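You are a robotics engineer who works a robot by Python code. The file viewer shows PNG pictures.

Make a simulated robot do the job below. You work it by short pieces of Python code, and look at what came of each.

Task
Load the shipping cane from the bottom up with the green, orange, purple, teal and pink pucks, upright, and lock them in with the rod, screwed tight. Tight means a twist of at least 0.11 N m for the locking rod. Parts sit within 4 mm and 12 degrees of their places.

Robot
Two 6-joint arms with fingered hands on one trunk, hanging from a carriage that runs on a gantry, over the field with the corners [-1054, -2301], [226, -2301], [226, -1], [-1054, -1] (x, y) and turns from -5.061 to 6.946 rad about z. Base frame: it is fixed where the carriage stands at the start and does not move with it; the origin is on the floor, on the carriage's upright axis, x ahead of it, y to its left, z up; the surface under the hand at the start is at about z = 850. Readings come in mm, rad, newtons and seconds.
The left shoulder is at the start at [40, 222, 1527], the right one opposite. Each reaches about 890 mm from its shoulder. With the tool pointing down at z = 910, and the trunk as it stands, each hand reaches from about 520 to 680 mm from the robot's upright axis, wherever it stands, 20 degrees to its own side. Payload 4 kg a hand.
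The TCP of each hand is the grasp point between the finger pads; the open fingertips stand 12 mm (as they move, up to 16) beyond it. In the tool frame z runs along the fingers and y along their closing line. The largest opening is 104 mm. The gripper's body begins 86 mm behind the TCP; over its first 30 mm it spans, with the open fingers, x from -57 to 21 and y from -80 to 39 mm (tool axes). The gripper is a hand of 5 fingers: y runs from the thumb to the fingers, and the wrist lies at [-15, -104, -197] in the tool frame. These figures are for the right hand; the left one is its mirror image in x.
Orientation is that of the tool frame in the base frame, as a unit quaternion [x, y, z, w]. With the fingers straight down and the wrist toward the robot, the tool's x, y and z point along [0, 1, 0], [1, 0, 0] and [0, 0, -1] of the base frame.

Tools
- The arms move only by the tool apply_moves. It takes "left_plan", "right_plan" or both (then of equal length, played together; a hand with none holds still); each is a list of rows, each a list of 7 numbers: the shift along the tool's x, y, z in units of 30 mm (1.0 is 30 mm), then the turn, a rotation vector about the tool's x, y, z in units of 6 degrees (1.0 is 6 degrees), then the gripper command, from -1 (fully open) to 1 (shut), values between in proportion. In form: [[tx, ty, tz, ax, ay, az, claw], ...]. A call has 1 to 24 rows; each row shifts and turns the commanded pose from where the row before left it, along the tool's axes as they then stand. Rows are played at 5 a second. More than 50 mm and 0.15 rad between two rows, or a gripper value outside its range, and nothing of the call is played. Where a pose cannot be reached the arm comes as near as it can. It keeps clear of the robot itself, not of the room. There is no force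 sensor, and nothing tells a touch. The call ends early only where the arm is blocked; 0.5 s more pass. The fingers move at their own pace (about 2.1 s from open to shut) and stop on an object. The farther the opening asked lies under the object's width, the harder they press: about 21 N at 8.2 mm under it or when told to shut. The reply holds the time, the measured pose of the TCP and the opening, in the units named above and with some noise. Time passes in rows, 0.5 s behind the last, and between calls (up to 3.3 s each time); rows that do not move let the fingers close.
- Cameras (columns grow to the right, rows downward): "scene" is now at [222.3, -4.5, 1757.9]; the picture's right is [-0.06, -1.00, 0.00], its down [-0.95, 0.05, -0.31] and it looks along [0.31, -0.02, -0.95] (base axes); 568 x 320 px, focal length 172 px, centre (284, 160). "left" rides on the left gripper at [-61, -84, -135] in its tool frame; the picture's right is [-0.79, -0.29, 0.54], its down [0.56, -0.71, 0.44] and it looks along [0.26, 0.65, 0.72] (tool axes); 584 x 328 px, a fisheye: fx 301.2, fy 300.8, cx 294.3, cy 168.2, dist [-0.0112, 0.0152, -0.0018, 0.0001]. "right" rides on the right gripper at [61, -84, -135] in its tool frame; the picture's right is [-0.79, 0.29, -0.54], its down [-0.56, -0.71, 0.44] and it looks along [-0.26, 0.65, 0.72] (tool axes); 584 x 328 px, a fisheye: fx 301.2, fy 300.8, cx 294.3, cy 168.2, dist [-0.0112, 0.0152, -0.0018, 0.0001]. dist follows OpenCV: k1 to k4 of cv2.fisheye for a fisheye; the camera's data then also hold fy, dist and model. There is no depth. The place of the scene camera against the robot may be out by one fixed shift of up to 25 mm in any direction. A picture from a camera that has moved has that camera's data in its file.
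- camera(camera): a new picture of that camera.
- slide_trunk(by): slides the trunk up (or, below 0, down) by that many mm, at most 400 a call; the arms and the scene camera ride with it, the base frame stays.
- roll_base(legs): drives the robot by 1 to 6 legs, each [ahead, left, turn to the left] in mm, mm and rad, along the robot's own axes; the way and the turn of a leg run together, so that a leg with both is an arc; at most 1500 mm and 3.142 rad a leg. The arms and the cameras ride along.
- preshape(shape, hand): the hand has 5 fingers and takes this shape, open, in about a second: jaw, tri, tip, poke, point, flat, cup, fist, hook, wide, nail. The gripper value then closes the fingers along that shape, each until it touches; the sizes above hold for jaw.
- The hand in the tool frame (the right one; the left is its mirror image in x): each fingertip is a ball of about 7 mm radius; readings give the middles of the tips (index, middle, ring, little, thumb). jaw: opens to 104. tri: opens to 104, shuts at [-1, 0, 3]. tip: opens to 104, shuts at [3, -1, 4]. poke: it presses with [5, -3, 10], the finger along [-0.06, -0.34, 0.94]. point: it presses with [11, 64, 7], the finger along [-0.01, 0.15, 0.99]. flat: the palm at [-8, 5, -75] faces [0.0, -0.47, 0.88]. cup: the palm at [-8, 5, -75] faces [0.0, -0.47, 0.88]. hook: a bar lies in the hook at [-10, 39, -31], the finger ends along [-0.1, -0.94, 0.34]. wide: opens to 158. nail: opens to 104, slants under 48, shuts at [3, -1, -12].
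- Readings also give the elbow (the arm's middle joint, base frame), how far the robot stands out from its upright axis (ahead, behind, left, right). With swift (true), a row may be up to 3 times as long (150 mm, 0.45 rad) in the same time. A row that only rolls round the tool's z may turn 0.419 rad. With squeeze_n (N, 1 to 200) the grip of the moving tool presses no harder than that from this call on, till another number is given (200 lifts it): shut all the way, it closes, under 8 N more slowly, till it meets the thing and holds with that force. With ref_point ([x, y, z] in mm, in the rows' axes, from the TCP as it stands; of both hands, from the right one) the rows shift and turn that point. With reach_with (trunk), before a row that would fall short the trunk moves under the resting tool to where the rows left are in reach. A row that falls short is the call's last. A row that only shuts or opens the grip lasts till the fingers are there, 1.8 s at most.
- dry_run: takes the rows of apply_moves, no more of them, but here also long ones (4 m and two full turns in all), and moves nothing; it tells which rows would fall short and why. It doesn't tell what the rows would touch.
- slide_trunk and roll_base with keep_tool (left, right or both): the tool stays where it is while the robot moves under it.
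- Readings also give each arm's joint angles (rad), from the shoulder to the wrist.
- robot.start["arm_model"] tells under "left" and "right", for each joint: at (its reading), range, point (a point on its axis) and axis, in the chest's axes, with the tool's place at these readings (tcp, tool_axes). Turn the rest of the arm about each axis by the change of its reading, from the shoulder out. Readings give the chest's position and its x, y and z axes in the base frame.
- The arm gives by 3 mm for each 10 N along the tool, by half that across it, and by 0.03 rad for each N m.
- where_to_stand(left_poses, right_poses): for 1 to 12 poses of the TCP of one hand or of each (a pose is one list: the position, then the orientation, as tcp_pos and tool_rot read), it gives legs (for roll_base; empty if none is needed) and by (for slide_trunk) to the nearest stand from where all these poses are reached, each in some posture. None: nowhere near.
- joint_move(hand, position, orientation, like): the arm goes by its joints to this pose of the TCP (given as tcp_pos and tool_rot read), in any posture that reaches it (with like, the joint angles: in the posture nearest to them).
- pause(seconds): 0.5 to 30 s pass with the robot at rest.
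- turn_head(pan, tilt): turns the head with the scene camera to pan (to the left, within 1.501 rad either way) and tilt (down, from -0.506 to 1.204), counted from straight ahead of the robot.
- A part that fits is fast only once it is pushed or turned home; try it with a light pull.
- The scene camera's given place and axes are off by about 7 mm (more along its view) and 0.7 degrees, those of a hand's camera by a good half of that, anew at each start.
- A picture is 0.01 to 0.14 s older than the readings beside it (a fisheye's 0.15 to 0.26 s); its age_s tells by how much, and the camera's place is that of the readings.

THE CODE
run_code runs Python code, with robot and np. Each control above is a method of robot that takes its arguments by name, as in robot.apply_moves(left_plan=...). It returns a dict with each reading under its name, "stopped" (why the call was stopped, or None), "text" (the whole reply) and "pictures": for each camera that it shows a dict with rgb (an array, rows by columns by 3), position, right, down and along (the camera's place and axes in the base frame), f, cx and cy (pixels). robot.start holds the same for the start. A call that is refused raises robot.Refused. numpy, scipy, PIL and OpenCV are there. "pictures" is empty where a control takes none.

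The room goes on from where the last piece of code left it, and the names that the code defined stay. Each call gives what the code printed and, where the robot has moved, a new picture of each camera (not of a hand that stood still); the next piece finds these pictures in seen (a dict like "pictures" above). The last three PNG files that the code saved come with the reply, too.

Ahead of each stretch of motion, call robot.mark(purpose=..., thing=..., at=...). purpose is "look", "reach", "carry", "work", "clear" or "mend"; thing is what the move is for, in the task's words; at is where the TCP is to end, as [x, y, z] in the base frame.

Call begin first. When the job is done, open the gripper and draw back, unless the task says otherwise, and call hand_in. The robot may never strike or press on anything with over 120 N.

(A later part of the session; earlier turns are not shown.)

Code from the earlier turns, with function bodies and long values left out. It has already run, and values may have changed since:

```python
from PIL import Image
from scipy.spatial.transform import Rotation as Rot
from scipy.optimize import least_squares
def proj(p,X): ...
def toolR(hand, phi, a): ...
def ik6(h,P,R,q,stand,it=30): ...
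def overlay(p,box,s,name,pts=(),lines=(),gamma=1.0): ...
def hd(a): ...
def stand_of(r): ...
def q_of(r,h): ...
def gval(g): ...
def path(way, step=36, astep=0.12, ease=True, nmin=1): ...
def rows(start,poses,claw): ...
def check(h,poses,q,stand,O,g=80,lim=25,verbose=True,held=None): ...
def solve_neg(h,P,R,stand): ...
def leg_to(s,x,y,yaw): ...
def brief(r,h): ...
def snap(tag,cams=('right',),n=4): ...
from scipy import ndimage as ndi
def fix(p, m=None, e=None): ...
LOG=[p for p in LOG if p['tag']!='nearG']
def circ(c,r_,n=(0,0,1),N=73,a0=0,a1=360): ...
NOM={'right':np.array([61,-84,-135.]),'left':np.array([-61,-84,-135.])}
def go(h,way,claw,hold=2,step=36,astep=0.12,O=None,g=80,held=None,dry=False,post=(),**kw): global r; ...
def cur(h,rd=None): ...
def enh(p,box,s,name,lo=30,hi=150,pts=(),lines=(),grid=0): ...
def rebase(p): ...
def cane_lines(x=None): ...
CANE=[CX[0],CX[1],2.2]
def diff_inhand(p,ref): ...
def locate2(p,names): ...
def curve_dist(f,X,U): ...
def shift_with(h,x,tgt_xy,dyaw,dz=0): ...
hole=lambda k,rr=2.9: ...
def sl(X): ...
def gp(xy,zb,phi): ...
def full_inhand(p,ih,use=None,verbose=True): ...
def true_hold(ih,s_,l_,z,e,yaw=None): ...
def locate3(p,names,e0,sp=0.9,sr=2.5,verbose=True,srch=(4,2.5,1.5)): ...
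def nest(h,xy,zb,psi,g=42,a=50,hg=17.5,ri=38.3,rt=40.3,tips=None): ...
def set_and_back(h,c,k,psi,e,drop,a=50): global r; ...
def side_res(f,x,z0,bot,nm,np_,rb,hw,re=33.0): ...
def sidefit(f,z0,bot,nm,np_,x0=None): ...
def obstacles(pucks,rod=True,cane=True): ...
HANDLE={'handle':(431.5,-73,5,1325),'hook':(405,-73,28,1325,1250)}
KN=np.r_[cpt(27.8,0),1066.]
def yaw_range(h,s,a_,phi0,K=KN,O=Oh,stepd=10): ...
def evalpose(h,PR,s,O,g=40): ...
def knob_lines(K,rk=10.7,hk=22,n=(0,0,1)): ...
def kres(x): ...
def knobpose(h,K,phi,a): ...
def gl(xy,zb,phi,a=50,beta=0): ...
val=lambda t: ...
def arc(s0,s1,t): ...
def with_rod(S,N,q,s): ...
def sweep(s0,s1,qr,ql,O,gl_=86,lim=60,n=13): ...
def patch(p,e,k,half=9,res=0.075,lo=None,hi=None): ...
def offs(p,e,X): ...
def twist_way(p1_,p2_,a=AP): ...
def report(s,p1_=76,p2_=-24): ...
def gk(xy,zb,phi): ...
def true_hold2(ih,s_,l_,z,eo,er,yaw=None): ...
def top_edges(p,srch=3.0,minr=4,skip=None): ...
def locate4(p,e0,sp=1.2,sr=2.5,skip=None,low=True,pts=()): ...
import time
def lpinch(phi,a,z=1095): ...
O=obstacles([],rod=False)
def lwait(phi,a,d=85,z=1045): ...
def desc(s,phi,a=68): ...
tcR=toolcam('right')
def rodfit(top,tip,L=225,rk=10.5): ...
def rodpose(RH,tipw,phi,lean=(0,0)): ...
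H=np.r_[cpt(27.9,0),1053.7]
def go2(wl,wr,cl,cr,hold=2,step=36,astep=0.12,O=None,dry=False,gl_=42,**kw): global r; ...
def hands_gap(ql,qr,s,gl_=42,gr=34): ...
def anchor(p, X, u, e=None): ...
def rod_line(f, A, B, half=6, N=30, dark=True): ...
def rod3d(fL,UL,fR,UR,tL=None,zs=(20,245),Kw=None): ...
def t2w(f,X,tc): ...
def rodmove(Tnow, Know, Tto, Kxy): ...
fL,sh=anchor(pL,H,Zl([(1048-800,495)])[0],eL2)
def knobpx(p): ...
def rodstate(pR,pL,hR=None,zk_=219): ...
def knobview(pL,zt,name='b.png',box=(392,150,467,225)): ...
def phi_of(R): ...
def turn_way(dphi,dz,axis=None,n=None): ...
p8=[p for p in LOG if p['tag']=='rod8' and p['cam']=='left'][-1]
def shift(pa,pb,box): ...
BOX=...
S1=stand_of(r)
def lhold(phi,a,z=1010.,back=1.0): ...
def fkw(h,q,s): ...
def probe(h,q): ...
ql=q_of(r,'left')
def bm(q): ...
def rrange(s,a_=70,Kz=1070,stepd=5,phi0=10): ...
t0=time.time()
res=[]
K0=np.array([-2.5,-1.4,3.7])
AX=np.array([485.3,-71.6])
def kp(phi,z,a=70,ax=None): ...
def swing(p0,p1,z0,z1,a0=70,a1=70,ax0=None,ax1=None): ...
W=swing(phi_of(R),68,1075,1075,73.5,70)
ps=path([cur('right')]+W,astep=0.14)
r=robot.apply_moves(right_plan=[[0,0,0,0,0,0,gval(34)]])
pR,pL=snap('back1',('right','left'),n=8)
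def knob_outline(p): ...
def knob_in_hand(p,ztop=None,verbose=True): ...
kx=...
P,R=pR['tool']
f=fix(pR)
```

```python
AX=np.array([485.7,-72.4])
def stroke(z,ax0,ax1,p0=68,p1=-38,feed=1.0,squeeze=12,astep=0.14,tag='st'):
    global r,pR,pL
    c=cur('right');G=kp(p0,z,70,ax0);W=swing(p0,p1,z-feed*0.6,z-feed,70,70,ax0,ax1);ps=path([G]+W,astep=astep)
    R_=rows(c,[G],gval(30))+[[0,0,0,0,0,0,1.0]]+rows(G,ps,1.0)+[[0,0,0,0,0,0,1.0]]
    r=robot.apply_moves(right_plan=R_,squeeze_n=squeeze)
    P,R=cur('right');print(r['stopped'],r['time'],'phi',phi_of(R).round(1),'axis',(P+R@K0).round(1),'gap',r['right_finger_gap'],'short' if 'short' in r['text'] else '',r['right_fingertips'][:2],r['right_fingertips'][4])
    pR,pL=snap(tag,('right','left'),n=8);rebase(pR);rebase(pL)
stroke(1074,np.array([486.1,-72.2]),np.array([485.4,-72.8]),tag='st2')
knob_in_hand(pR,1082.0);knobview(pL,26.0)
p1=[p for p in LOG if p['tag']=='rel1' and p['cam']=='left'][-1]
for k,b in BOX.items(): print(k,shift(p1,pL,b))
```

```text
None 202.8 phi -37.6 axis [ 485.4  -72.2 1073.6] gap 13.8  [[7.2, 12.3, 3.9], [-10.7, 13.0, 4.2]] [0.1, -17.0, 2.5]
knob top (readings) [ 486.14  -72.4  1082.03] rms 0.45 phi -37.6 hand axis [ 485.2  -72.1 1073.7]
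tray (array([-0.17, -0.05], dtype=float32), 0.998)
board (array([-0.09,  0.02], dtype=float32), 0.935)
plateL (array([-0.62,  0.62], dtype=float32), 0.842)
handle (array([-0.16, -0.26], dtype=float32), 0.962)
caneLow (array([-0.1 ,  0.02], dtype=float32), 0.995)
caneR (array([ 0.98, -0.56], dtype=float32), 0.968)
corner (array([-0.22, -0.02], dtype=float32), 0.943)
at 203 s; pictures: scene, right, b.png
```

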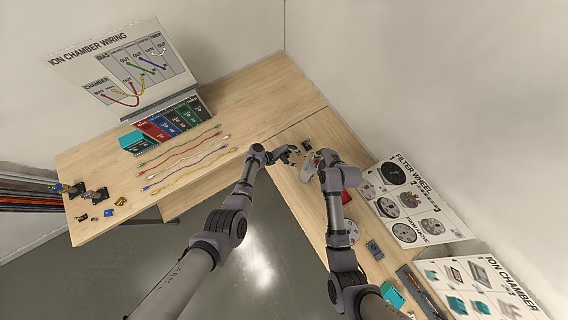

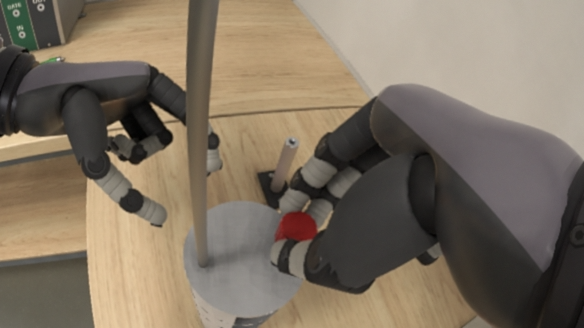

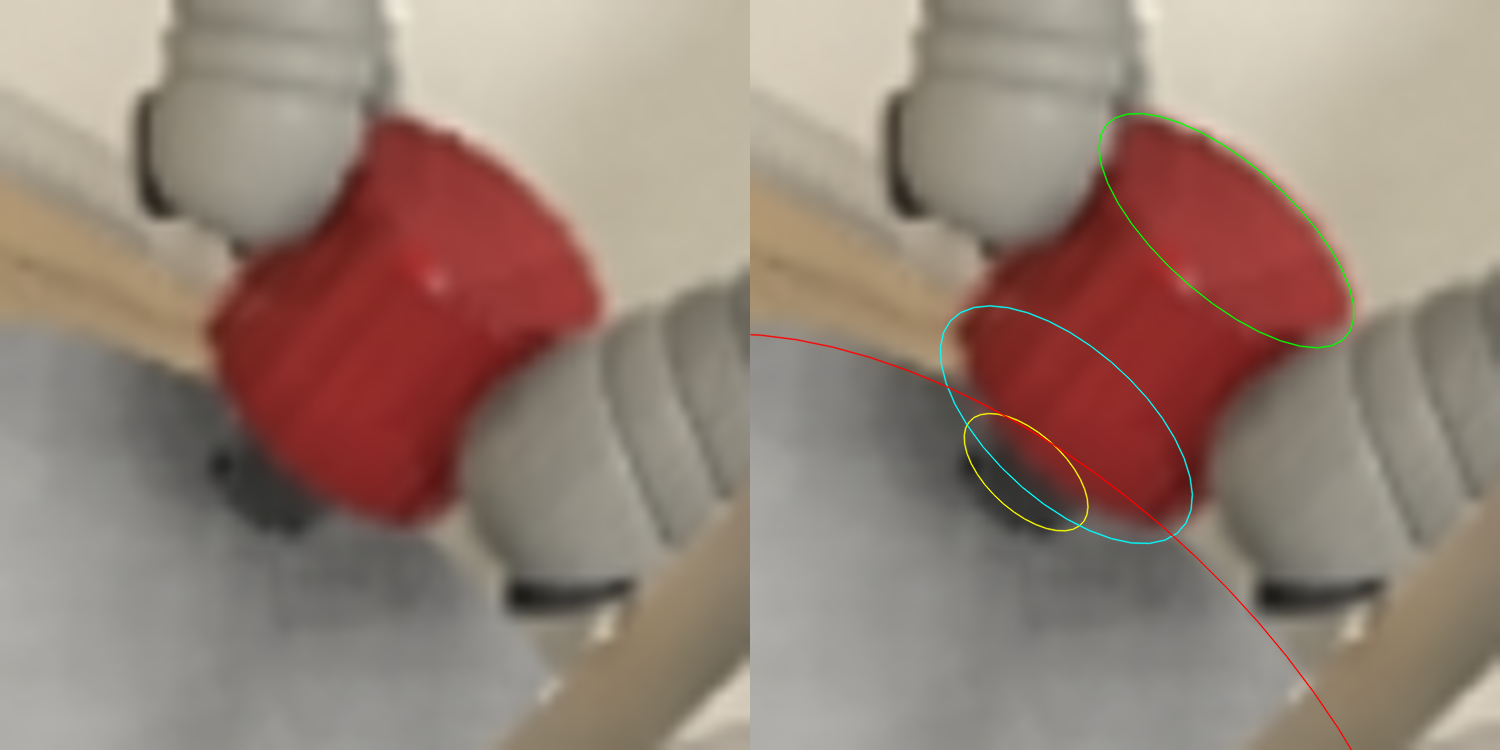

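```python
def edge_at(f,img,X,tan,srch=3.0,w=(-1,0,1),sign=0):
    u,u2=proj(f,[X,X+tan*0.5]);t=(u2-u)/np.linalg.norm(u2-u);nn=np.array([t[1],-t[0]])
    ss=np.arange(-srch-1.5,srch+1.51,0.125);Q=u+ss[:,None,None]*nn+np.array(w)[None,:,None]*t
    pr=ndi.map_coordinates(img,[Q[...,1],Q[...,0]],order=3).mean(1);d=ndi.gaussian_filter1d(pr,4,order=1)*8;a=np.abs(d) if sign==0 else d*sign
    i=a[12:-12].argmax()+12;lo,hi=max(i-9,0),i+10;wv=np.clip(a[lo:hi]-0.4*a[i],0,None)
    return u+nn*(wv@ss[lo:hi]/max(wv.sum(),1e-9)),nn,a[i]
def knob_h(p,zt=25.5,f0=None,x0=(0,0),verbose=True):
    f=dict(fL if f0 is None else f0);g=p['rgbf'].astype(float);f['rgbf']=g
    ch=g[...,0]-0.5*(g[...,1]+g[...,2]);yb=g[...,0]-g[...,2];lum=g.mean(2)
    E=[];c0=np.r_[x0,0]
    for an in list(np.arange(28,100,4.)):
        X=np.r_[CANE[:2],1053.7]+hd(an)*37.1+c0;u,nn,a=edge_at(f,yb,X,hd(an+90))
        if a>5: E.append(('p',X-c0,u,nn))
    for an in np.arange(-60,20,6.):
        X=H+[0,0,zt]+hd(an)*10.2+c0;u,nn,a=edge_at(f,g[...,1],X,hd(an+90))
        if a>10: E.append(('k',X-c0,u,nn))
    for an in np.arange(130,200,6.):
        X=H+[0,0,zt-17]+hd(an)*10.2+c0;u,nn,a=edge_at(f,ch,X,hd(an+90))
        if a>8: E.append(('b',X-c0,u,nn))
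    def res(x):
        X=np.array([e[1]+[x[0],x[1],{'p':0,'k':x[2],'b':x[3]}[e[0]]] for e in E]);return np.r_[((proj(f,X)-np.array([e[2] for e in E]))*np.array([e[3] for e in E])).sum(1)/0.2]
    s=least_squares(res,[*x0,0,0],loss='soft_l1');x=s.x
    if verbose: print(p['tag'],'cane shift',x[:2].round(2),'top',round(zt+x[2],2),'bottom',round(zt-17+x[3],2),[sum(e[0]==k for e in E) for k in 'pkb'],'rms',np.sqrt(np.mean(s.fun**2)).round(2))
    return x
for t in ('rod8','rod9','rel1','st2'):
    knob_h([p for p in LOG if p['tag']==t and p['cam']=='left'][-1],26.0)
```

```text
rod8 cane shift [0.33 0.62] top 26.21 bottom 9.21 [18, 14, 9] rms 1.46
rod9 cane shift [1.86 0.61] top 26.07 bottom 9.14 [18, 14, 12] rms 2.3
rel1 cane shift [0.97 0.58] top 26.06 bottom 9.18 [18, 14, 12] rms 1.73
st2 cane shift [0.79 0.89] top 25.85 bottom 9.01 [18, 14, 12] rms 2.01
at 203 s; pictures: none, as the robot has not moved
```

```python
def lbest(s):
    best=(-9,)
    for z in (1010.,):
      for ph,a_ in ((100,15),(110,15),(120,15),(100,25),(110,25),(120,25),(130,25),(110,35),(120,35)):
        q,er,m=ik6('left',*lhold(ph,a_,z),ql,s,it=10)
        if er<1:
            m=min(m,bm(q),-q[4]-0.15)
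            if m>best[0]: best=(round(float(m),3),ph,a_,z)
    return best
def obj(s):
    b=lbest(s)
    if b[0]<0.05: return None
    rg=max((rrange(s,a_,stepd=3)+(a_,) for a_ in (64,70)),key=lambda v:v[1]-v[0]);return (rg[1]-rg[0],rg,np.round(s,2).tolist(),b)
rng=np.random.default_rng(0);t0=time.time();res=[]
seeds=[[20,-300,1560,.7],[70,-500,1500,1.1],[70,-400,1560,.9],[120,-350,1620,.9],[170,-500,1560,1.2],[70,-450,1500,1.1]]
while time.time()-t0<70:
    pool=seeds if len(res)<60 else [v[2] for v in sorted(res,key=lambda v:-v[0])[:25]]
    s=np.array(pool[rng.integers(len(pool))])+rng.normal(size=4)*[25,25,25,.05];s[2]=min(s[2],1620)
    v=obj(s)
    if v: res.append(v)
res.sort(key=lambda v:-v[0]);print(len(res))
for v in res[:14]: print(v)
print()
for v in sorted([v for v in res if v[0]>=96],key=lambda v:np.linalg.norm((np.array(v[2])-S1)*[1,1,1,500]))[:10]: print(v)
```

```text
385
(120, (-59, 61, 70), [30.15, -486.88, 1473.77, 1.09], (0.051, 130, 25, 1010.0))
(117, (-47, 70, 70), [68.07, -500.42, 1483.78, 1.13], (0.055, 130, 25, 1010.0))
(117, (-53, 64, 70), [21.0, -462.78, 1455.37, 1.02], (0.066, 120, 25, 1010.0))
(117, (-47, 70, 70), [64.51, -510.77, 1454.39, 1.13], (0.058, 120, 35, 1010.0))
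(114, (-59, 55, 64), [-0.09, -273.0, 1552.78, 0.7], (0.079, 110, 15, 1010.0))
(114, (-44, 70, 64), [113.77, -482.5, 1532.28, 1.15], (0.063, 130, 25, 1010.0))
(114, (-44, 70, 70), [75.17, -506.69, 1483.99, 1.13], (0.066, 130, 25, 1010.0))
(111, (-47, 64, 64), [103.26, -530.53, 1467.07, 1.2], (0.096, 130, 25, 1010.0))
(111, (-44, 67, 70), [68.18, -361.83, 1620.0, 0.9], (0.052, 130, 25, 1010.0))
(111, (-59, 52, 64), [32.08, -491.85, 1426.24, 1.07], (0.094, 120, 25, 1010.0))
(111, (-59, 52, 70), [-38.0, -264.26, 1529.52, 0.65], (0.051, 100, 25, 1010.0))
(111, (-59, 52, 70), [23.05, -516.27, 1436.19, 1.09], (0.076, 130, 25, 1010.0))
(108, (-38, 70, 64), [130.88, -506.07, 1510.65, 1.18], (0.057, 130, 25, 1010.0))
(108, (-38, 70, 70), [79.45, -504.53, 1479.23, 1.11], (0.059, 120, 35, 1010.0))

(99, (-35, 64, 64), [96.51, -416.34, 1565.48, 0.98], (0.08, 120, 25, 1010.0))
(105, (-35, 70, 64), [115.52, -364.22, 1616.44, 0.93], (0.072, 120, 25, 1010.0))
(99, (-32, 67, 64), [120.34, -369.76, 1620.0, 0.92], (0.103, 120, 25, 1010.0))
(99, (-35, 64, 64), [112.33, -365.21, 1619.88, 0.9], (0.097, 120, 25, 1010.0))
(99, (-29, 70, 64), [100.81, -392.54, 1559.75, 0.92], (0.125, 120, 15, 1010.0))
(102, (-38, 64, 64), [103.65, -358.51, 1620.0, 0.89], (0.094, 120, 25, 1010.0))
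(102, (-38, 64, 64), [101.63, -357.07, 1617.83, 0.89], (0.075, 120, 25, 1010.0))
(96, (-26, 70, 64), [150.72, -341.51, 1620.0, 0.92], (0.082, 110, 25, 1010.0))
(111, (-44, 67, 70), [68.18, -361.83, 1620.0, 0.9], (0.052, 130, 25, 1010.0))
(102, (-32, 70, 70), [82.12, -364.73, 1606.22, 0.88], (0.102, 120, 25, 1010.0))
at 203 s; pictures: none, as the robot has not moved
```

```python
S2=np.array([85,-362,1620,0.9])
for s in (S2,S2+[8,0,0,0.015],S2+[-8,0,0,0.015],S2+[0,8,0,-0.015]):
    print(s,[rrange(s,a_,stepd=2) for a_ in (62,66,70)])
    out=[]
    for ph,a_ in ((115,15),(120,15),(115,20),(120,20),(125,20),(120,25),(125,25)):
        P,R=lhold(ph,a_);q,er,m=ik6('left',P,R,ql,s);cam=P+R@NOM['left'];Kc=H+[0,0,15];t=(431.5-Kc[0])/(cam[0]-Kc[0]);off=(Kc+(cam-Kc)*t)[1]+73
        out.append((ph,a_,round(float(min(m,bm(q))),2),round(er),round(off)))
    print(out)
LWn=cur('left');qL=q_of(r,'left');PRm=kp(10,1097,68);qR=solve_neg('right',*PRm,S1)[0]
for t in np.linspace(0,1,5):
    s=arc(S1,S2,t);qL,e1,m1=ik6('left',*LWn,qL,s);qR,e2,m2=ik6('right',*PRm,qR,s);print(s.round(2),round(m1,2),round(bm(qL),2),round(m2,2),round(bm(qR),2))
print(leg_to(S1,*S2[[0,1,3]]))
```

```text
[  85.  -362.  1620.     0.9] [(-48, 52), (-42, 62), (-36, 68)]
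[(115, 15, 0.07, 45, 27), (120, 15, 0.04, 36, 22), (115, 20, 0.05, 34, 25), (120, 20, 0.02, 24, 20), (125, 20, 0.05, 17, 16), (120, 25, 0.1, 15, 18), (125, 25, 0.08, 1, 13)]
[  93.    -362.    1620.       0.915] [(-46, 56), (-40, 68), (-34, 68)]
[(115, 15, 0.06, 43, 27), (120, 15, 0.04, 34, 22), (115, 20, 0.05, 32, 25), (120, 20, 0.03, 23, 20), (125, 20, 0.04, 14, 16), (120, 25, -0.08, 9, 18), (125, 25, 0.05, 0, 13)]
[  77.    -362.    1620.       0.915] [(-48, 52), (-48, 62), (-42, 68)]
[(115, 15, 0.05, 50, 27), (120, 15, 0.04, 42, 22), (115, 20, 0.04, 39, 25), (120, 20, 0.02, 31, 20), (125, 20, -0.13, 21, 16), (120, 25, -0.02, 18, 18), (125, 25, 0.08, 9, 13)]
[  85.    -354.    1620.       0.885] [(-48, 54), (-42, 64), (-36, 68)]
[(115, 15, 0.06, 41, 27), (120, 15, 0.03, 32, 22), (115, 20, 0.05, 29, 25), (120, 20, 0.06, 24, 20), (125, 20, -0.01, 10, 16), (120, 25, 0.11, 7, 18), (125, 25, 0.03, 0, 13)]
[ 112.5  -398.7  1620.1     1.08] 0.16 0.02 0.5 0.29
[ 105.   -390.01 1620.07    1.04] 0.17 0.01 0.48 0.26
[  97.91 -380.98 1620.05    0.99] 0.18 -0.0 0.45 0.23
[  91.24 -371.64 1620.02    0.95] 0.19 -0.01 0.42 0.21
[  85.  -362.  1620.     0.9] 0.2 -0.02 0.4 0.18
[15.69136044668163, 43.16056941574156, -0.18353317506207933]
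at 203 s; pictures: none, as the robot has not moved
```

```python
def seqcheck(S2,order):
    qL=q_of(r,'left');qR=solve_neg('right',*PRm,S1)[0];a=S1.copy();out=[]
    for o in order:
        b=a.copy()
        if o=='z': b[2]=S2[2]
        else: b[[0,1,3]]=S2[[0,1,3]]
        mL=mR=9
        for t in np.linspace(0.2,1,5):
            s=arc(a,b,t) if o!='z' else a+(b-a)*t
            qL,e1,m1=ik6('left',*LWn,qL,s);qR,e2,m2=ik6('right',*PRm,qR,s);mL=min(mL,m1,bm(qL),1-e1);mR=min(mR,m2,bm(qR),1-e2)
        out.append((o,round(float(mL),2),round(float(mR),2)));a=b
    return out,qL
for S2 in ([75,-505,1484,1.13],[103,-530,1467,1.2],[90,-515,1475,1.15],[114,-482,1532,1.15],[96,-416,1565,0.98],[100,-470,1520,1.09],[80,-480,1490,1.08]):
    S2=np.array(S2,float);o1,qL=seqcheck(S2,'zr');o2,_=seqcheck(S2,'rz')
    out=[]
    for ph,a_ in ((115,25),(120,20),(120,25),(125,20),(125,25),(120,30),(130,25)):
        P,R=lhold(ph,a_);q,er,m=ik6('left',P,R,qL,S2);out.append((ph,a_,round(float(min(m,bm(q),1-er)),2)))
    print(S2,[rrange(S2,a_,stepd=2) for a_ in (64,70)],o1,o2,'\n   ',out)
```

```text
[  75.   -505.   1484.      1.13] [(-48, 58), (-44, 68)] [('z', -0.18, 0.29), ('r', -0.13, 0.3)] [('r', -76.73, 0.28), ('z', -58.56, 0.35)] 
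    [(115, 25, -40.71), (120, 20, -36.13), (120, 25, -27.65), (125, 20, -21.33), (125, 25, -21.12), (120, 30, -16.25), (130, 25, 0.05)]
[ 103.  -530.  1467.     1.2] [(-48, 66), (-42, 62)] [('z', -0.2, 0.25), ('r', -0.14, 0.27)] [('r', -93.98, 0.28), ('z', -74.18, 0.35)] 
    [(115, 25, -55.09), (120, 20, -49.37), (120, 25, -41.64), (125, 20, -36.36), (125, 25, -24.47), (120, 30, -25.34), (130, 25, 0.09)]
[  90.   -515.   1475.      1.15] [(-46, 62), (-40, 68)] [('z', -0.19, 0.27), ('r', -0.14, 0.28)] [('r', -82.97, 0.28), ('z', -64.03, 0.33)] 
    [(115, 25, -36.1), (120, 20, -31.46), (120, 25, -21.51), (125, 20, -29.66), (125, 25, -6.84), (120, 30, -21.1), (130, 25, 0.04)]
[ 114.   -482.   1532.      1.15] [(-44, 68), (-36, 68)] [('z', -0.13, 0.29), ('r', -0.09, 0.29)] [('r', -47.46, 0.26), ('z', -36.01, 0.28)] 
    [(115, 25, -36.86), (120, 20, -34.1), (120, 25, -24.11), (125, 20, -21.51), (125, 25, -10.78), (120, 30, -13.14), (130, 25, 0.06)]
[  96.   -416.   1565.      0.98] [(-38, 66), (-28, 68)] [('z', -0.08, 0.29), ('r', -0.06, 0.19)] [('r', 0.04, 0.19), ('z', 0.01, 0.19)] 
    [(115, 25, -7.58), (120, 20, -11.48), (120, 25, 0.08), (125, 20, 0.09), (125, 25, 0.01), (120, 30, 0.01), (130, 25, -0.04)]
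[ 100.   -470.   1520.      1.09] [(-40, 68), (-32, 68)] [('z', -0.14, 0.29), ('r', -0.1, 0.28)] [('r', -46.9, 0.25), ('z', -19.45, 0.26)] 
    [(115, 25, -20.87), (120, 20, -18.84), (120, 25, -7.37), (125, 20, -6.51), (125, 25, 0.05), (120, 30, 0.06), (130, 25, -0.01)]
[  80.   -480.   1490.      1.08] [(-44, 64), (-36, 62)] [('z', -0.18, 0.29), ('r', -0.13, 0.3)] [('r', -60.5, 0.27), ('z', -43.7, 0.3)] 
    [(115, 25, -29.86), (120, 20, -25.23), (120, 25, -3.01), (125, 20, 0.13), (125, 25, 0.03), (120, 30, 0.04), (130, 25, -0.03)]
at 203 s; pictures: none, as the robot has not moved
```

```python
def ikb(h,P,R,s):
    best=(None,-9)
    for q0 in ([0.4,-0.15,0.7,1.1,-0.9,-0.6],[0.5,-0.1,0.5,1.4,-1.0,-0.8],[0.3,-0.15,1.0,1.0,-1.0,-0.4]):
        q,er,m=ik6(h,P,R,q0,np.array(s,float),it=60)
        if er<0.5 and min(m,bm(q))>best[1]: best=(q,min(m,bm(q)))
    return best
for S2 in ([100,-400,1560,0.95],[96,-410,1560,0.96],[100,-392,1560,0.92],[90,-400,1550,0.94],[90,-405,1540,0.95],[105,-420,1550,0.99]):
    S2=np.array(S2,float);o2,qL=seqcheck(S2,'rz');out=[]
    for ph,a_ in ((115,15),(115,20),(115,25),(120,15),(120,20),(120,25),(125,20)):
        q,m=ikb('left',*lhold(ph,a_),S2);out.append((ph,a_,None if q is None else (round(float(m),2),round(float(q[2]),2))))
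    print(S2,[rrange(S2,a_,stepd=2) for a_ in (62,65,68)],o2,'\n   ',out)
pq=lambda PR:[*map(float,PR[0]),*map(float,Rot.from_matrix(PR[1]).as_quat())]
print(robot.where_to_stand(left_poses=[pq(lhold(120,20))],right_poses=[pq(kp(p_,1073,65)) for p_ in (-35,0,35,66)])['text'])
```

```text
[ 100.   -400.   1560.      0.95] [(-36, 68), (-32, 68), (-28, 68)] [('r', 0.03, 0.16), ('z', -0.02, 0.16)] 
    [(115, 15, None), (115, 20, None), (115, 25, (0.07, 0.67)), (120, 15, None), (120, 20, (0.07, 0.67)), (120, 25, (0.01, 0.85)), (125, 20, (0.02, 0.85))]
[  96.   -410.   1560.      0.96] [(-38, 64), (-34, 68), (-28, 68)] [('r', 0.04, 0.18), ('z', -0.0, 0.17)] 
    [(115, 15, None), (115, 20, None), (115, 25, (0.13, 0.42)), (120, 15, None), (120, 20, (0.14, 0.4)), (120, 25, (0.04, 0.75)), (125, 20, (0.05, 0.75))]
[ 100.   -392.   1560.      0.92] [(-34, 68), (-30, 68), (-24, 66)] [('r', 0.03, 0.14), ('z', -0.01, 0.14)] 
    [(115, 15, None), (115, 20, (0.11, 0.57)), (115, 25, (0.05, 0.8)), (120, 15, (0.13, 0.54)), (120, 20, (0.05, 0.8)), (120, 25, (0.0, 0.94)), (125, 20, (0.01, 0.94))]
[  90.   -400.   1550.      0.94] [(-38, 66), (-34, 68), (-30, 62)] [('r', 0.03, 0.18), ('z', -0.03, 0.18)] 
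    [(115, 15, None), (115, 20, None), (115, 25, (0.05, 0.73)), (120, 15, None), (120, 20, (0.06, 0.74)), (120, 25, (0.0, 0.9)), (125, 20, (0.0, 0.9))]
[  90.   -405.   1540.      0.95] [(-38, 68), (-34, 56), (-30, 54)] [('r', 0.03, 0.19), ('z', -0.03, 0.18)] 
    [(115, 15, None), (115, 20, (0.11, 0.54)), (115, 25, (0.04, 0.78)), (120, 15, (0.11, 0.54)), (120, 20, (0.04, 0.79)), (120, 25, (-0.01, 0.93)), (125, 20, (-0.01, 0.94))]
[ 105.   -420.   1550.      0.99] [(-36, 68), (-32, 68), (-28, 68)] [('r', 0.04, 0.18), ('z', -0.0, 0.17)] 
    [(115, 15, None), (115, 20, None), (115, 25, (0.1, 0.53)), (120, 15, None), (120, 20, (0.11, 0.55)), (120, 25, (0.04, 0.79)), (125, 20, (0.04, 0.79))]
legs: None
by: None
at 203 s; pictures: scene
```

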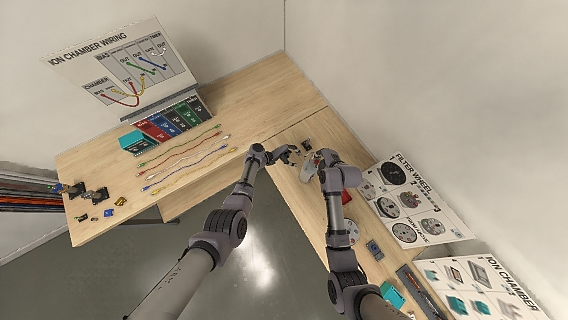

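```python
P,R=cur('right')
r=robot.apply_moves(right_plan=[[0,0,0,0,0,0,gval(40)]])
go('right',swing(phi_of(R),15,1074,1081,70,65),gval(40),astep=0.14,hold=0)
robot.mark(purpose='reach',thing='shipping cane',at=[float(v) for v in lhold(118,22)[0]])
S1=stand_of(r)
r=robot.roll_base(legs=[leg_to(S1,101,-403,0.948)],keep_tool='both');brief(r,'left');brief(r,'right')
print(r['text'][-700:])
S2=stand_of(r);LWn=cur('left')
for z in (1590,1575,1560,1545):
    s=S2.copy();s[2]=z;out=[]
    for ph,a_ in ((110,25),(115,20),(115,25),(120,15),(120,20),(120,25),(125,20)):
        q,m=ikb('left',*lhold(ph,a_),s);out.append((ph,a_,None if q is None else (round(float(m),2),round(float(q[2]),2))))
    print(z,[rrange(s,a_,stepd=2) for a_ in (62,65,68)],'wait',round(ikb('left',*LWn,s)[1],2),out)
```

```text
stopped None t 206.4 err [ 0.6  0.3 -0.8] [ 2.6 -1.6 -3.8] P [ 485.2  -70.9 1084.6] gap 39.8 q [ 0.201  0.12   1.489  0.843 -1.449 -0.609]
None t 208.2 left [426.9, 1.0, 1031.9] [0.374, 0.805, -0.194, 0.417] gap 42.1 q [0.374, -0.155, 0.0, 0.869, 1.054, -0.901, -0.443] stand [ 101.9   -403.3   1619.5      0.952]
None t 208.2 right [485.0, -70.0, 1085.4] [-0.127, 0.968, -0.027, -0.216] gap 39.8 q [0.356, -0.016, 0.0, 1.286, 0.737, -1.494, -0.728] stand [ 101.9   -403.3   1619.5      0.952]
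, 1.054, -0.901, -0.443]
left_elbow: [74.7, -148.6, 1316.2]
right_tcp_pos: [485.0, -70.0, 1085.4]
right_tool_rot: [-0.127, 0.968, -0.027, -0.216]
right_finger_gap: 39.8
right_shape: tri
right_fingertips: [[8.1, 27.3, 4.1], [-9.8, 27.6, 3.5], [-25.6, -6.3, -55.7], [-41.8, -9.3, -62.1], [-0.1, -28.0, 3.6]]
right_joint angles: [0.356, -0.016, 0.0, 1.286, 0.737, -1.494, -0.728]
right_elbow: [384.9, -377.0, 1307.8]
trunk travel left (down, up): [-793.0, 7.0]
robot x, y, heading: [105.2, -406.3, 0.952]
stands out: [588.0, 94.0, 286.0, 312.0]
chest position: [101.9, -403.3, 1619.5]
chest axes: [[0.5801, 0.8146, 0.0001], [-0.8146, 0.5801, 0.0001], [0.0, -0.0001, 1.0]]
head pan, tilt: [-0.056, 1.251]
1590 [(-38, 56), (-34, 64), (-28, 68)] wait 0.03 [(110, 25, None), (115, 20, None), (115, 25, None), (120, 15, None), (120, 20, None), (120, 25, None), (125, 20, None)]
1575 [(-36, 62), (-32, 68), (-28, 68)] wait 0.01 [(110, 25, None), (115, 20, None), (115, 25, None), (120, 15, None), (120, 20, None), (120, 25, (0.06, 0.69)), (125, 20, (0.07, 0.67))]
1560 [(-36, 68), (-32, 68), (-26, 68)] wait -0.01 [(110, 25, None), (115, 20, None), (115, 25, (0.07, 0.66)), (120, 15, None), (120, 20, (0.08, 0.66)), (120, 25, (0.02, 0.85)), (125, 20, (0.03, 0.84))]
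1545 [(-34, 56), (-30, 54), (-24, 54)] wait -0.02 [(110, 25, (0.09, 0.61)), (115, 20, (0.1, 0.62)), (115, 25, (0.04, 0.82)), (120, 15, (0.1, 0.62)), (120, 20, (0.04, 0.83)), (120, 25, (-0.01, 0.96)), (125, 20, (-0.0, 0.97))]
at 208 s; pictures: scene, right
```

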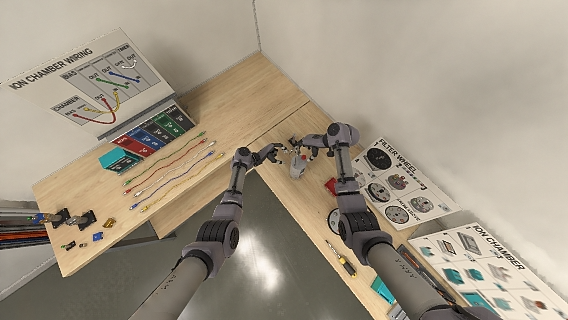

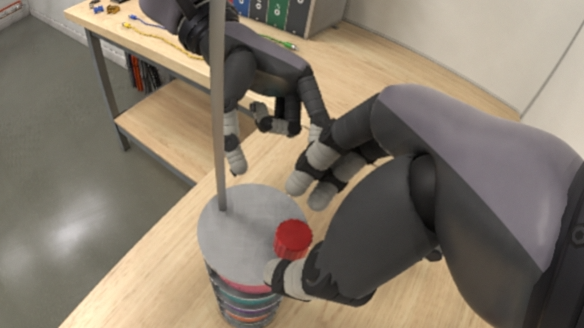

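```python
r=robot.slide_trunk(by=-57,keep_tool='both');brief(r,'left');brief(r,'right')
r=robot.preshape(shape='tip',hand='left');brief(r,'left');print(r['left_fingertips'])
S2=stand_of(r)
pR,pL=snap('st2b',('right','left'),n=6);rebase(pR);rebase(pL)
eL=locate4(pL,[1.5,-2,-0.5,0,0,0.],low=False,sp=2,skip=lambda a:abs(a)>110 or abs(a)<25)
for ph,a_ in ((115,25),(117,23),(118,22),(120,20),(120,22)):
    q,m=ikb('left',*lhold(ph,a_),S2);print(ph,a_,q,m)
overlay(fix(pL,None,eL),(0,0,584,328),2,'l.png',lines=cane_lines()[9:17])
```

```text
None t 209.6 left [426.5, 0.6, 1031.8] [0.373, 0.806, -0.195, 0.417] gap 42.1 q [0.274, -0.19, 0.0, 1.168, 0.895, -1.012, -0.236] stand [ 102.2   -403.2   1573.1      0.952]
None t 209.6 right [484.9, -70.4, 1085.5] [-0.125, 0.968, -0.027, -0.216] gap 39.8 q [0.342, -0.017, 0.0, 1.456, 0.733, -1.611, -0.621] stand [ 102.2   -403.2   1573.1      0.952]
None t 210.5 left [426.7, 0.7, 1031.8] [0.374, 0.805, -0.194, 0.417] gap 96.0 q [0.274, -0.19, 0.0, 1.168, 0.897, -1.011, -0.237] stand [ 102.2   -403.2   1573.1      0.952]
[[-10.2, 53.5, 4.3], [10.5, -4.5, -43.2], [26.2, -7.5, -55.0], [42.2, -10.5, -62.3], [-0.6, -58.8, 2.0]]
locate4 17 [ 2.11 -2.62 -1.86  0.47  0.42 -0.07] rms 0.37
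115 25 None -9
117 23 None -9
118 22 None -9
120 20 None -9
120 22 [ 0.522 -0.18   0.548  1.304 -1.059 -0.636] 0.10015819306765772
at 211 s; pictures: scene, left, l.png
```

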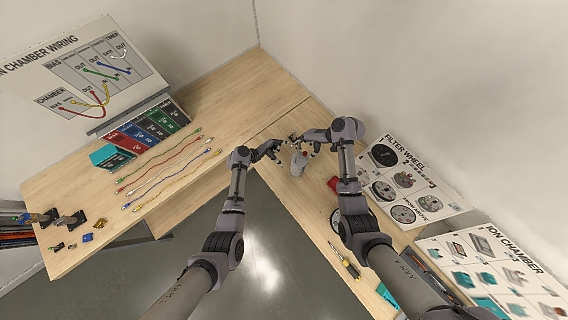

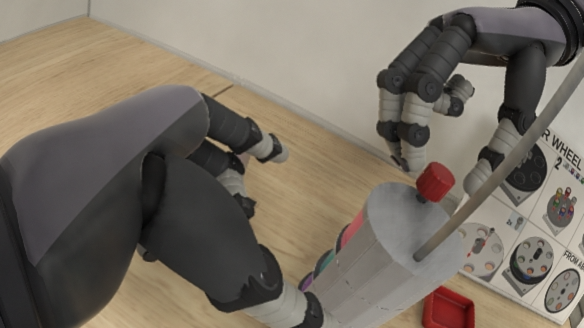

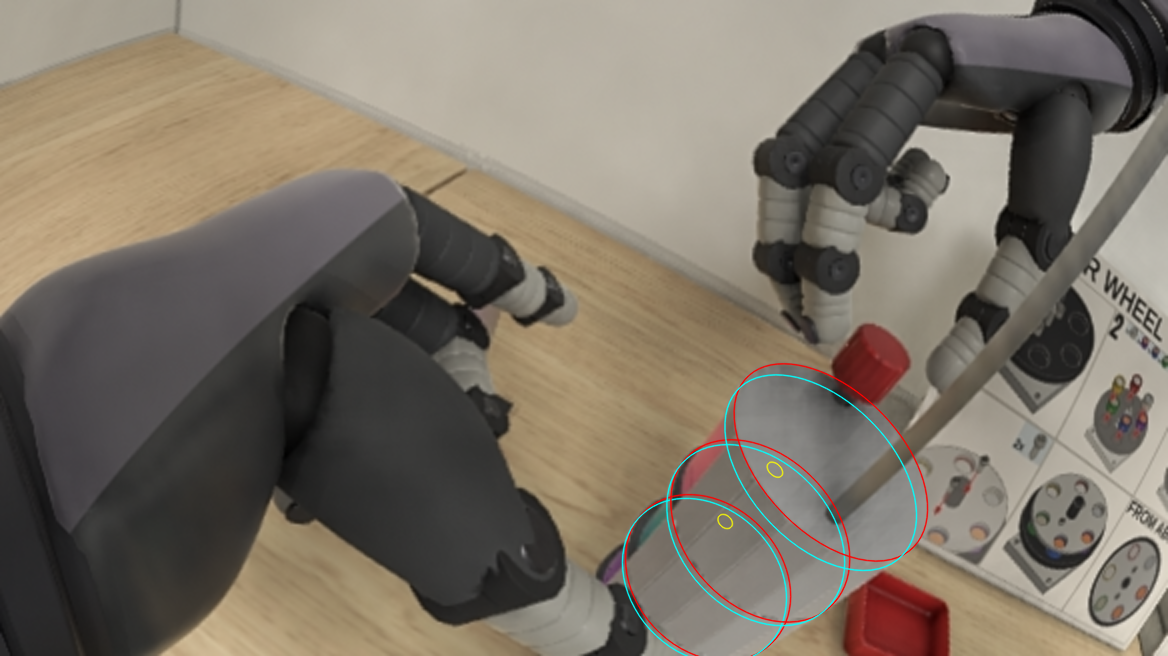

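```python
def lhold2(phi,a,back=6.,zi=1010.,e=np.zeros(3)):
    R=toolR('left',phi,a);P=np.r_[CANE[:2],0]+hd(phi)*back-R@np.array([-4.5,0,3.5]);P[2]=zi-(R@np.array([-9,44,4.]))[2];return P-e,R
Oc={'top':(CANE[0],CANE[1],37.1,1053.7,1048),'body':(CANE[0],CANE[1],37.1,1048),**HANDLE,'tube':O['tube']}
eo=offs(pL,eL,np.r_[CANE[:2],1010])[:3];print(eo)
for ph,a_ in ((120,24),(120,26),(121,25),(122,24)):
    wl=[lhold2(ph+4,a_+4,45,1022,eo),lhold2(ph,a_,6,1010,eo)];ps=path([cur('left')]+wl,step=15)
    q=check('left',ps,q_of(r,'left'),S2,Oc,g=98,lim=12);print(ph,a_,round(bm(q),2),robot.dry_run(left_plan=rows(cur('left'),ps,-1.0))['text'][:200].split('\n')[0])
print([rrange(S2,a_,stepd=2) for a_ in (62,64,66)])
for a_ in (63,65):
    c=cur('right');ps=path([c]+swing(15,68,1081,1074,65,a_),astep=.14);ps2=path([ps[-1]]+swing(68,-40,1074,1074,a_,a_),astep=.14)
    print(a_,len(ps),len(ps2),[round(phi_of(p[1])) for p in (ps+ps2)[-5:]],robot.dry_run(right_plan=rows(c,ps+ps2,gval(40)))['text'].split('\n')[0])
```

```text
[ 2.04  -2.56  -1.951]
6 rows; joint margin 0.22 err 0.0 q [ 0.5  -0.18  0.6   1.26 -1.06 -0.61] {'body': (7.3, 'ring', 5)}
120 24 0.1 every row is in reach
6 rows; joint margin 0.21 err 0.0 q [ 0.45 -0.19  0.7   1.19 -1.06 -0.55] {'body': (7.8, 'ring', 5)}
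120 26 0.07 every row is in reach
6 rows; joint margin 0.22 err 0.0 q [ 0.45 -0.19  0.7   1.21 -1.05 -0.56] {'body': (7.6, 'ring', 5)}
121 25 0.07 every row is in reach
6 rows; joint margin 0.22 err 0.0 q [ 0.44 -0.18  0.7   1.24 -1.04 -0.56] {'body': (7.3, 'ring', 5)}
122 24 0.07 every row is in reach
[(-36, 62), (-34, 68), (-30, 68)]
63 8 15 [-13, -21, -28, -36, -40] every row is in reach
65 8 15 [-13, -21, -28, -36, -40] right hand would fall short: row 23 (row 23: the arm would meet the robot's body; short by 1.0 mm and 0.07 rad; the last pose is in reach with the trunk moved by -300.0 mm; with reach_with the robot looks for a place from which the rows are in reach)
at 211 s; pictures: scene
```

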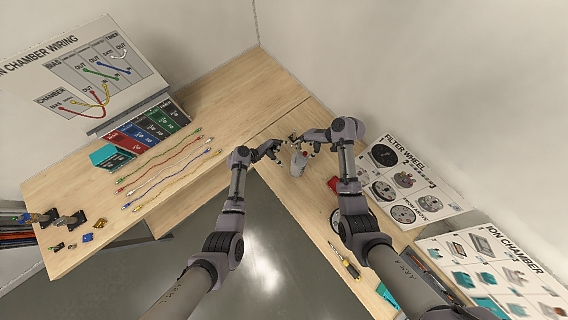

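```python
r=robot.preshape(shape='tri',hand='left')
wl=[lhold2(124,29,45,1022,eo),lhold2(120,25,6,1010,eo)]
wr=swing(15,66,1081,1073.5,65,64,np.array([485.7,-72.2]),np.array([486.1,-72.2]))
go2(wl,wr,gval(96),gval(36),step=14,astep=0.13,hold=3)
pR,pL=snap('hold0',('right','left'),n=8);rebase(pR);rebase(pL)
eL=locate4(pL,eL,low=False,sp=2,skip=lambda a:abs(a)>110 or -25<a<70)
print(r['left_fingertips'])
kx=knob_in_hand(pR,1081.9)
overlay(fix(pL,None,eL),(0,0,584,328),2,'l.png',lines=cane_lines()[12:17])
```

```text
left stopped None t 214.0 err [-0.1 -0.7  0.9] [4.9 1.  5.4] P [ 450.1  -61.1 1006.4] gap 96.1 q [ 0.452 -0.187  0.702  1.203 -1.056 -0.557]
right stopped None t 214.0 err [-0.1  1.   0.1] [1.6 4.9 0.6] P [ 484.5  -71.2 1078. ] gap 34.8 q [ 0.845 -0.115  0.545  0.553 -1.852 -1.484]
locate4 14 [ 3.3  -1.97 -1.91  0.3   0.13  0.14] rms 0.64
[[-10.6, 54.4, 4.0], [11.2, 54.6, 3.7], [26.2, -7.5, -55.0], [42.2, -10.5, -62.3], [-0.1, -56.2, 2.9]]
knob top (readings) [ 486.08  -70.87 1082.07] rms 1.01 phi 66.0 hand axis [ 485.7  -71.2 1073.5]
at 214 s; pictures: scene, right, left, l.png
```

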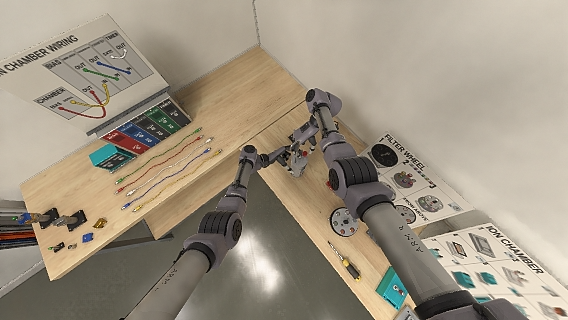

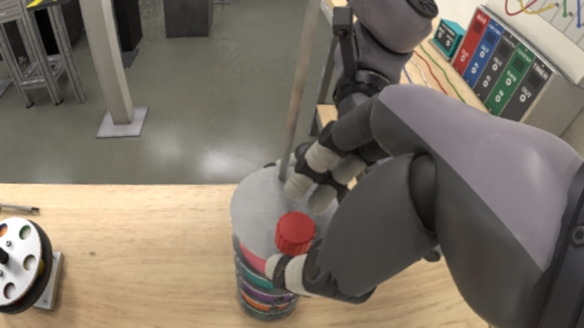

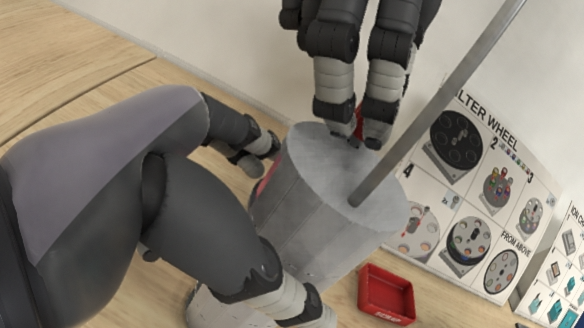

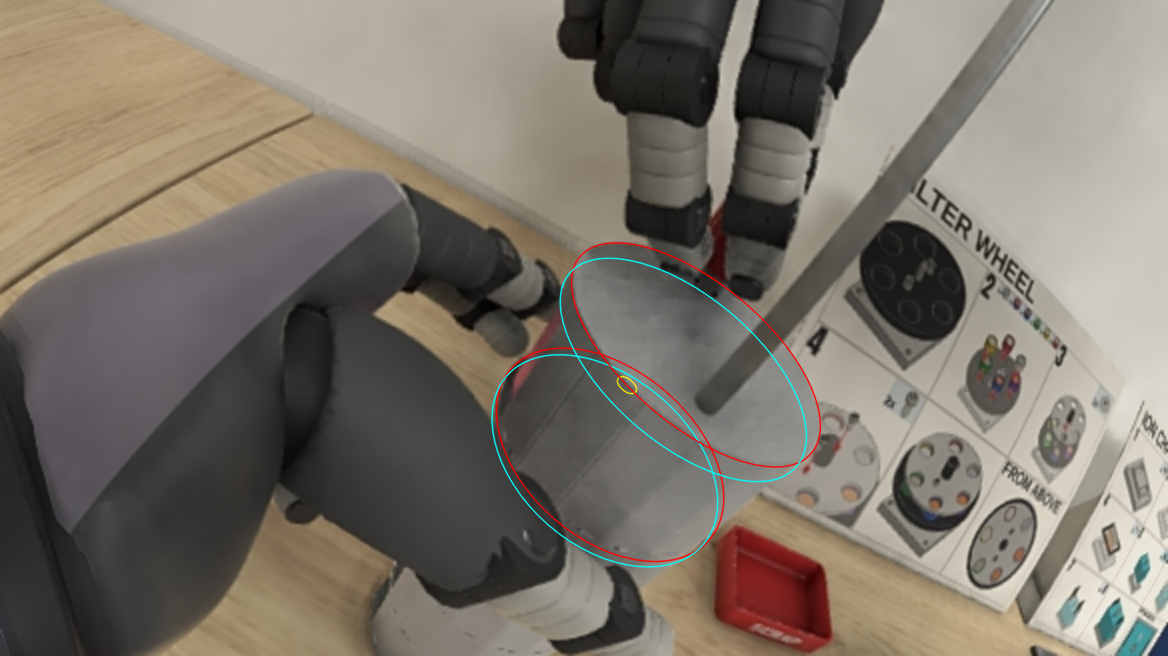

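```python
P,R=cur('left');eo=offs(pL,eL,np.r_[CANE[:2],1010])[:3];T=np.array(r['left_fingertips'])@R.T+P+eo
print(np.c_[np.linalg.norm(T[:,:2]-CANE[:2],axis=1),np.degrees(np.arctan2(T[:,1]-CANE[1],T[:,0]-CANE[0])),T[:,2]].round(1))
p_h0=pL;p_r0=pR
robot.mark(purpose='work',thing='shipping cane',at=[float(v) for v in P])
r=robot.apply_moves(left_plan=[[0,0,0,0,0,0,1.0],[0,0,0,0,0,0,1.0]],squeeze_n=10);brief(r,'left');print(r['left_fingertips'])
pR,pL=snap('hold1',('right','left'),n=8);rebase(pR);rebase(pL)
kx=knob_in_hand(pR,1081.9)
BX={'tray':(355,262,420,320),'board':(430,130,560,280),'plateL':(278,115,310,160),'handle':(335,175,385,215),'corner':(60,20,170,80)}
for k,b in BX.items(): print(k,shift(p_h0,pL,b))
print('right view cane',shift(p_r0,pR,(222,170,262,240)),shift(p_r0,pR,(228,290,300,325)),'bg',shift(p_r0,pR,(0,200,70,320)))
Image.fromarray(np.hstack([p_r0['rgb'][150:328,200:340],pR['rgb'][150:328,200:340]])).resize((1400,890),Image.BICUBIC).save('a.png')
```

```text
[[  55.5   32.7 1012.5]
 [  56.9   42.4  992.9]
 [  71.7  125.5 1004.3]
 [  85.3  126.6  992.9]
 [  55.7 -157.7 1003.3]]
None t 215.9 left [450.1, -61.8, 1006.3] [0.421, 0.732, -0.266, 0.465] gap 64.0 q [0.452, -0.187, 0.0, 0.703, 1.203, -1.058, -0.557] stand [ 102.1   -403.2   1573.1      0.952]
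[[-9.3, 43.3, 4.1], [9.8, 35.4, 3.7], [27.1, -6.6, -58.9], [41.6, -9.6, -64.2], [-0.5, -39.3, 3.0]]
knob top (readings) [ 486.03  -70.65 1082.06] rms 0.97 phi 66.0 hand axis [ 485.7  -71.1 1073.5]
tray (array([-0.07, -0.38], dtype=float32), 0.976)
board (array([-0.16, -0.35], dtype=float32), 0.995)
plateL (array([-0.14, -0.26], dtype=float32), 0.951)
handle (array([-0.21, -0.91], dtype=float32), 0.984)
corner (array([ 0.05, -0.29], dtype=float32), 0.881)
right view cane (array([ 0.09, -0.14], dtype=float32), 0.961) (array([ 0.2 , -0.02], dtype=float32), 0.991) bg (array([-0.07,  0.54], dtype=float32), 0.998)
at 216 s; pictures: scene, left, a.png
```

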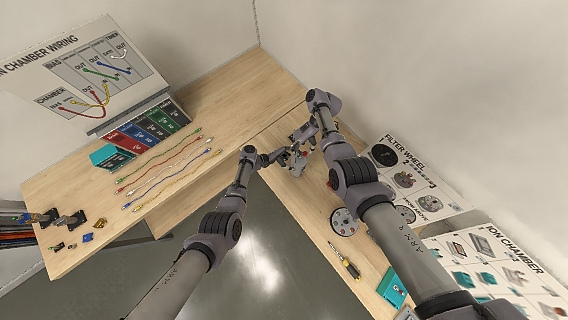

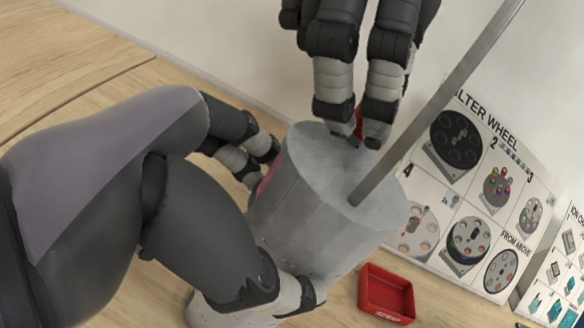

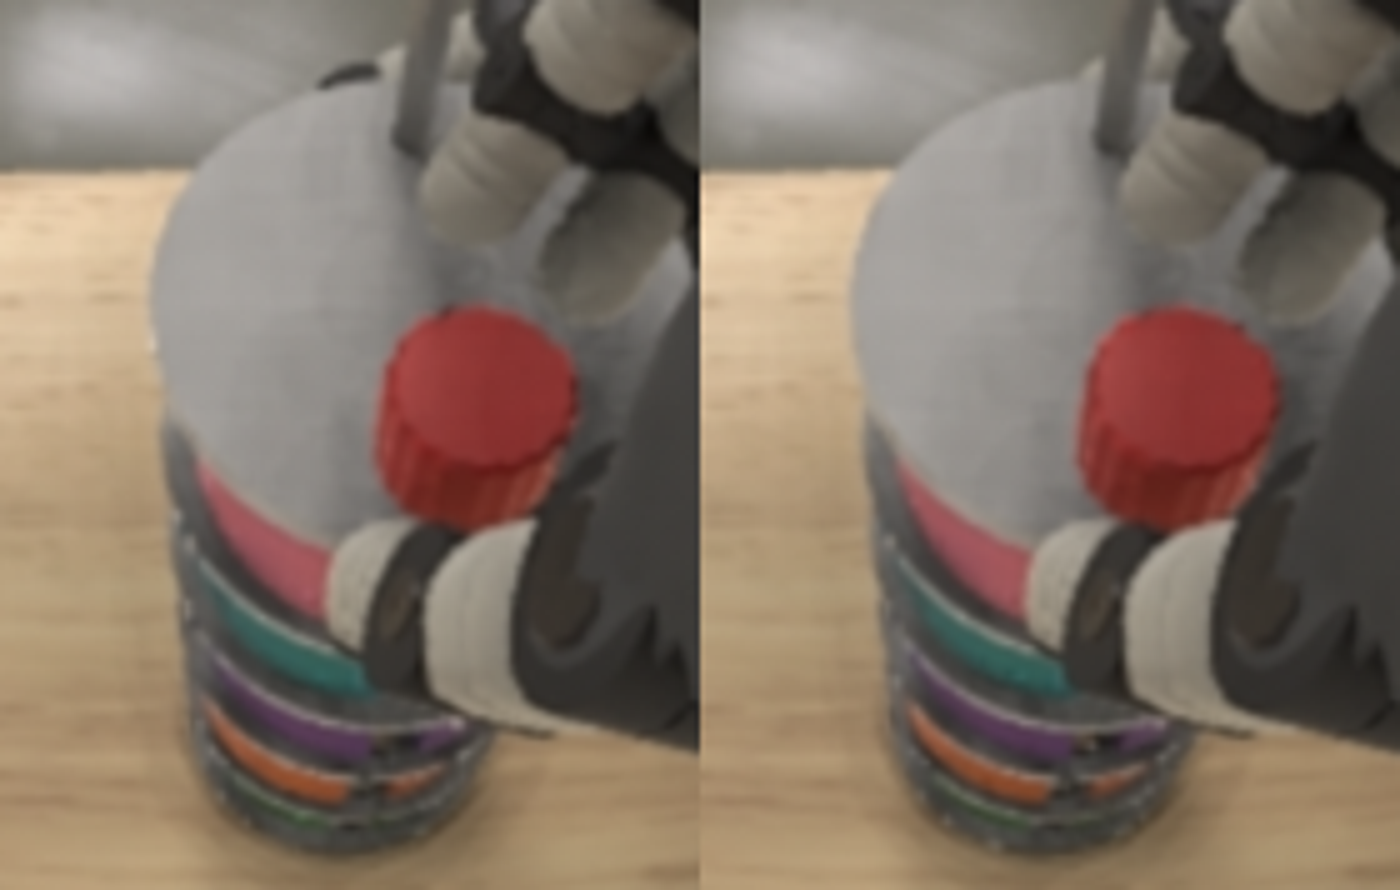

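```python
AP_=64;PA,PB=66,-35;AXA=np.array([486.0,-70.9]);AXB=np.array([485.6,-72.0])
def turn(z,feed=0.8,squeeze=12,p1=None,astep=0.14,tag='st',centre=True):
    global r,pR,pL
    p1=PB if p1 is None else p1
    c=cur('right');G=kp(PA,z,AP_,AXA);W=swing(PA,p1,z-feed*0.5,z-feed,AP_,AP_,AXA,AXA+(AXB-AXA)*(PA-p1)/(PA-PB));ps=path([G]+W,astep=astep)
    R_=(rows(c,[G],gval(31)) if centre else [])+[[0,0,0,0,0,0,1.0]]+rows(G if centre else c,ps,1.0)+[[0,0,0,0,0,0,1.0]]
    r=robot.apply_moves(right_plan=R_,squeeze_n=squeeze)
    P,R=cur('right');print(r['stopped'],r['time'],'phi',phi_of(R).round(1),'axis',(P+R@K0).round(1),'gap',r['right_finger_gap'],r['left_finger_gap'],'short' if 'short' in r['text'] else '',r['right_fingertips'][:2],r['right_fingertips'][4])
    pR,pL=snap(tag,('right','left'),n=8);rebase(pR);rebase(pL)
robot.mark(purpose='work',thing='locking rod',at=[float(v) for v in kp(PB,1072,AP_)[0]])
turn(1073.3,tag='st3',centre=False)
eL2=locate4(pL,eL,low=False,sp=2,skip=lambda a:abs(a)>110 or -45<a<20)
fL2=fix(pL,None,eL2)
for k,b in BX.items(): print(k,shift(p_h0,pL,b))
L_=[(circ(H+[0,0,z],rr,N=37),col) for z,rr,col in ((0,4,(255,255,0)),(8.6,10.2,(0,255,255)),(25.6,10.2,(0,255,0)))]+cane_lines()[15:16]
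A_=enh(fL2,(320,85,410,175),8,'b.png',lo=0,hi=200);B_=enh(fL2,(320,85,410,175),8,'b.png',lo=0,hi=200,lines=L_);Image.fromarray(np.hstack([A_,B_])).save('b.png')
```

```text
None 220.5 phi -34.9 axis [ 486.3  -72.5 1073. ] gap 13.9 62.8  [[7.1, 12.1, 3.8], [-9.7, 13.1, 4.3]] [-1.0, -17.0, 3.6]
locate4 23 [ 2.54 -2.33 -1.45 -0.44  0.34  0.02] rms 0.41
tray (array([ 0.24, -0.25], dtype=float32), 0.98)
board (array([-0.07, -0.45], dtype=float32), 0.988)
plateL (array([0.86, 0.69], dtype=float32), 0.882)
handle (array([ 0.85, -0.99], dtype=float32), 0.988)
corner (array([0.15, 0.28], dtype=float32), 0.909)
at 221 s; pictures: scene, right, b.png
```

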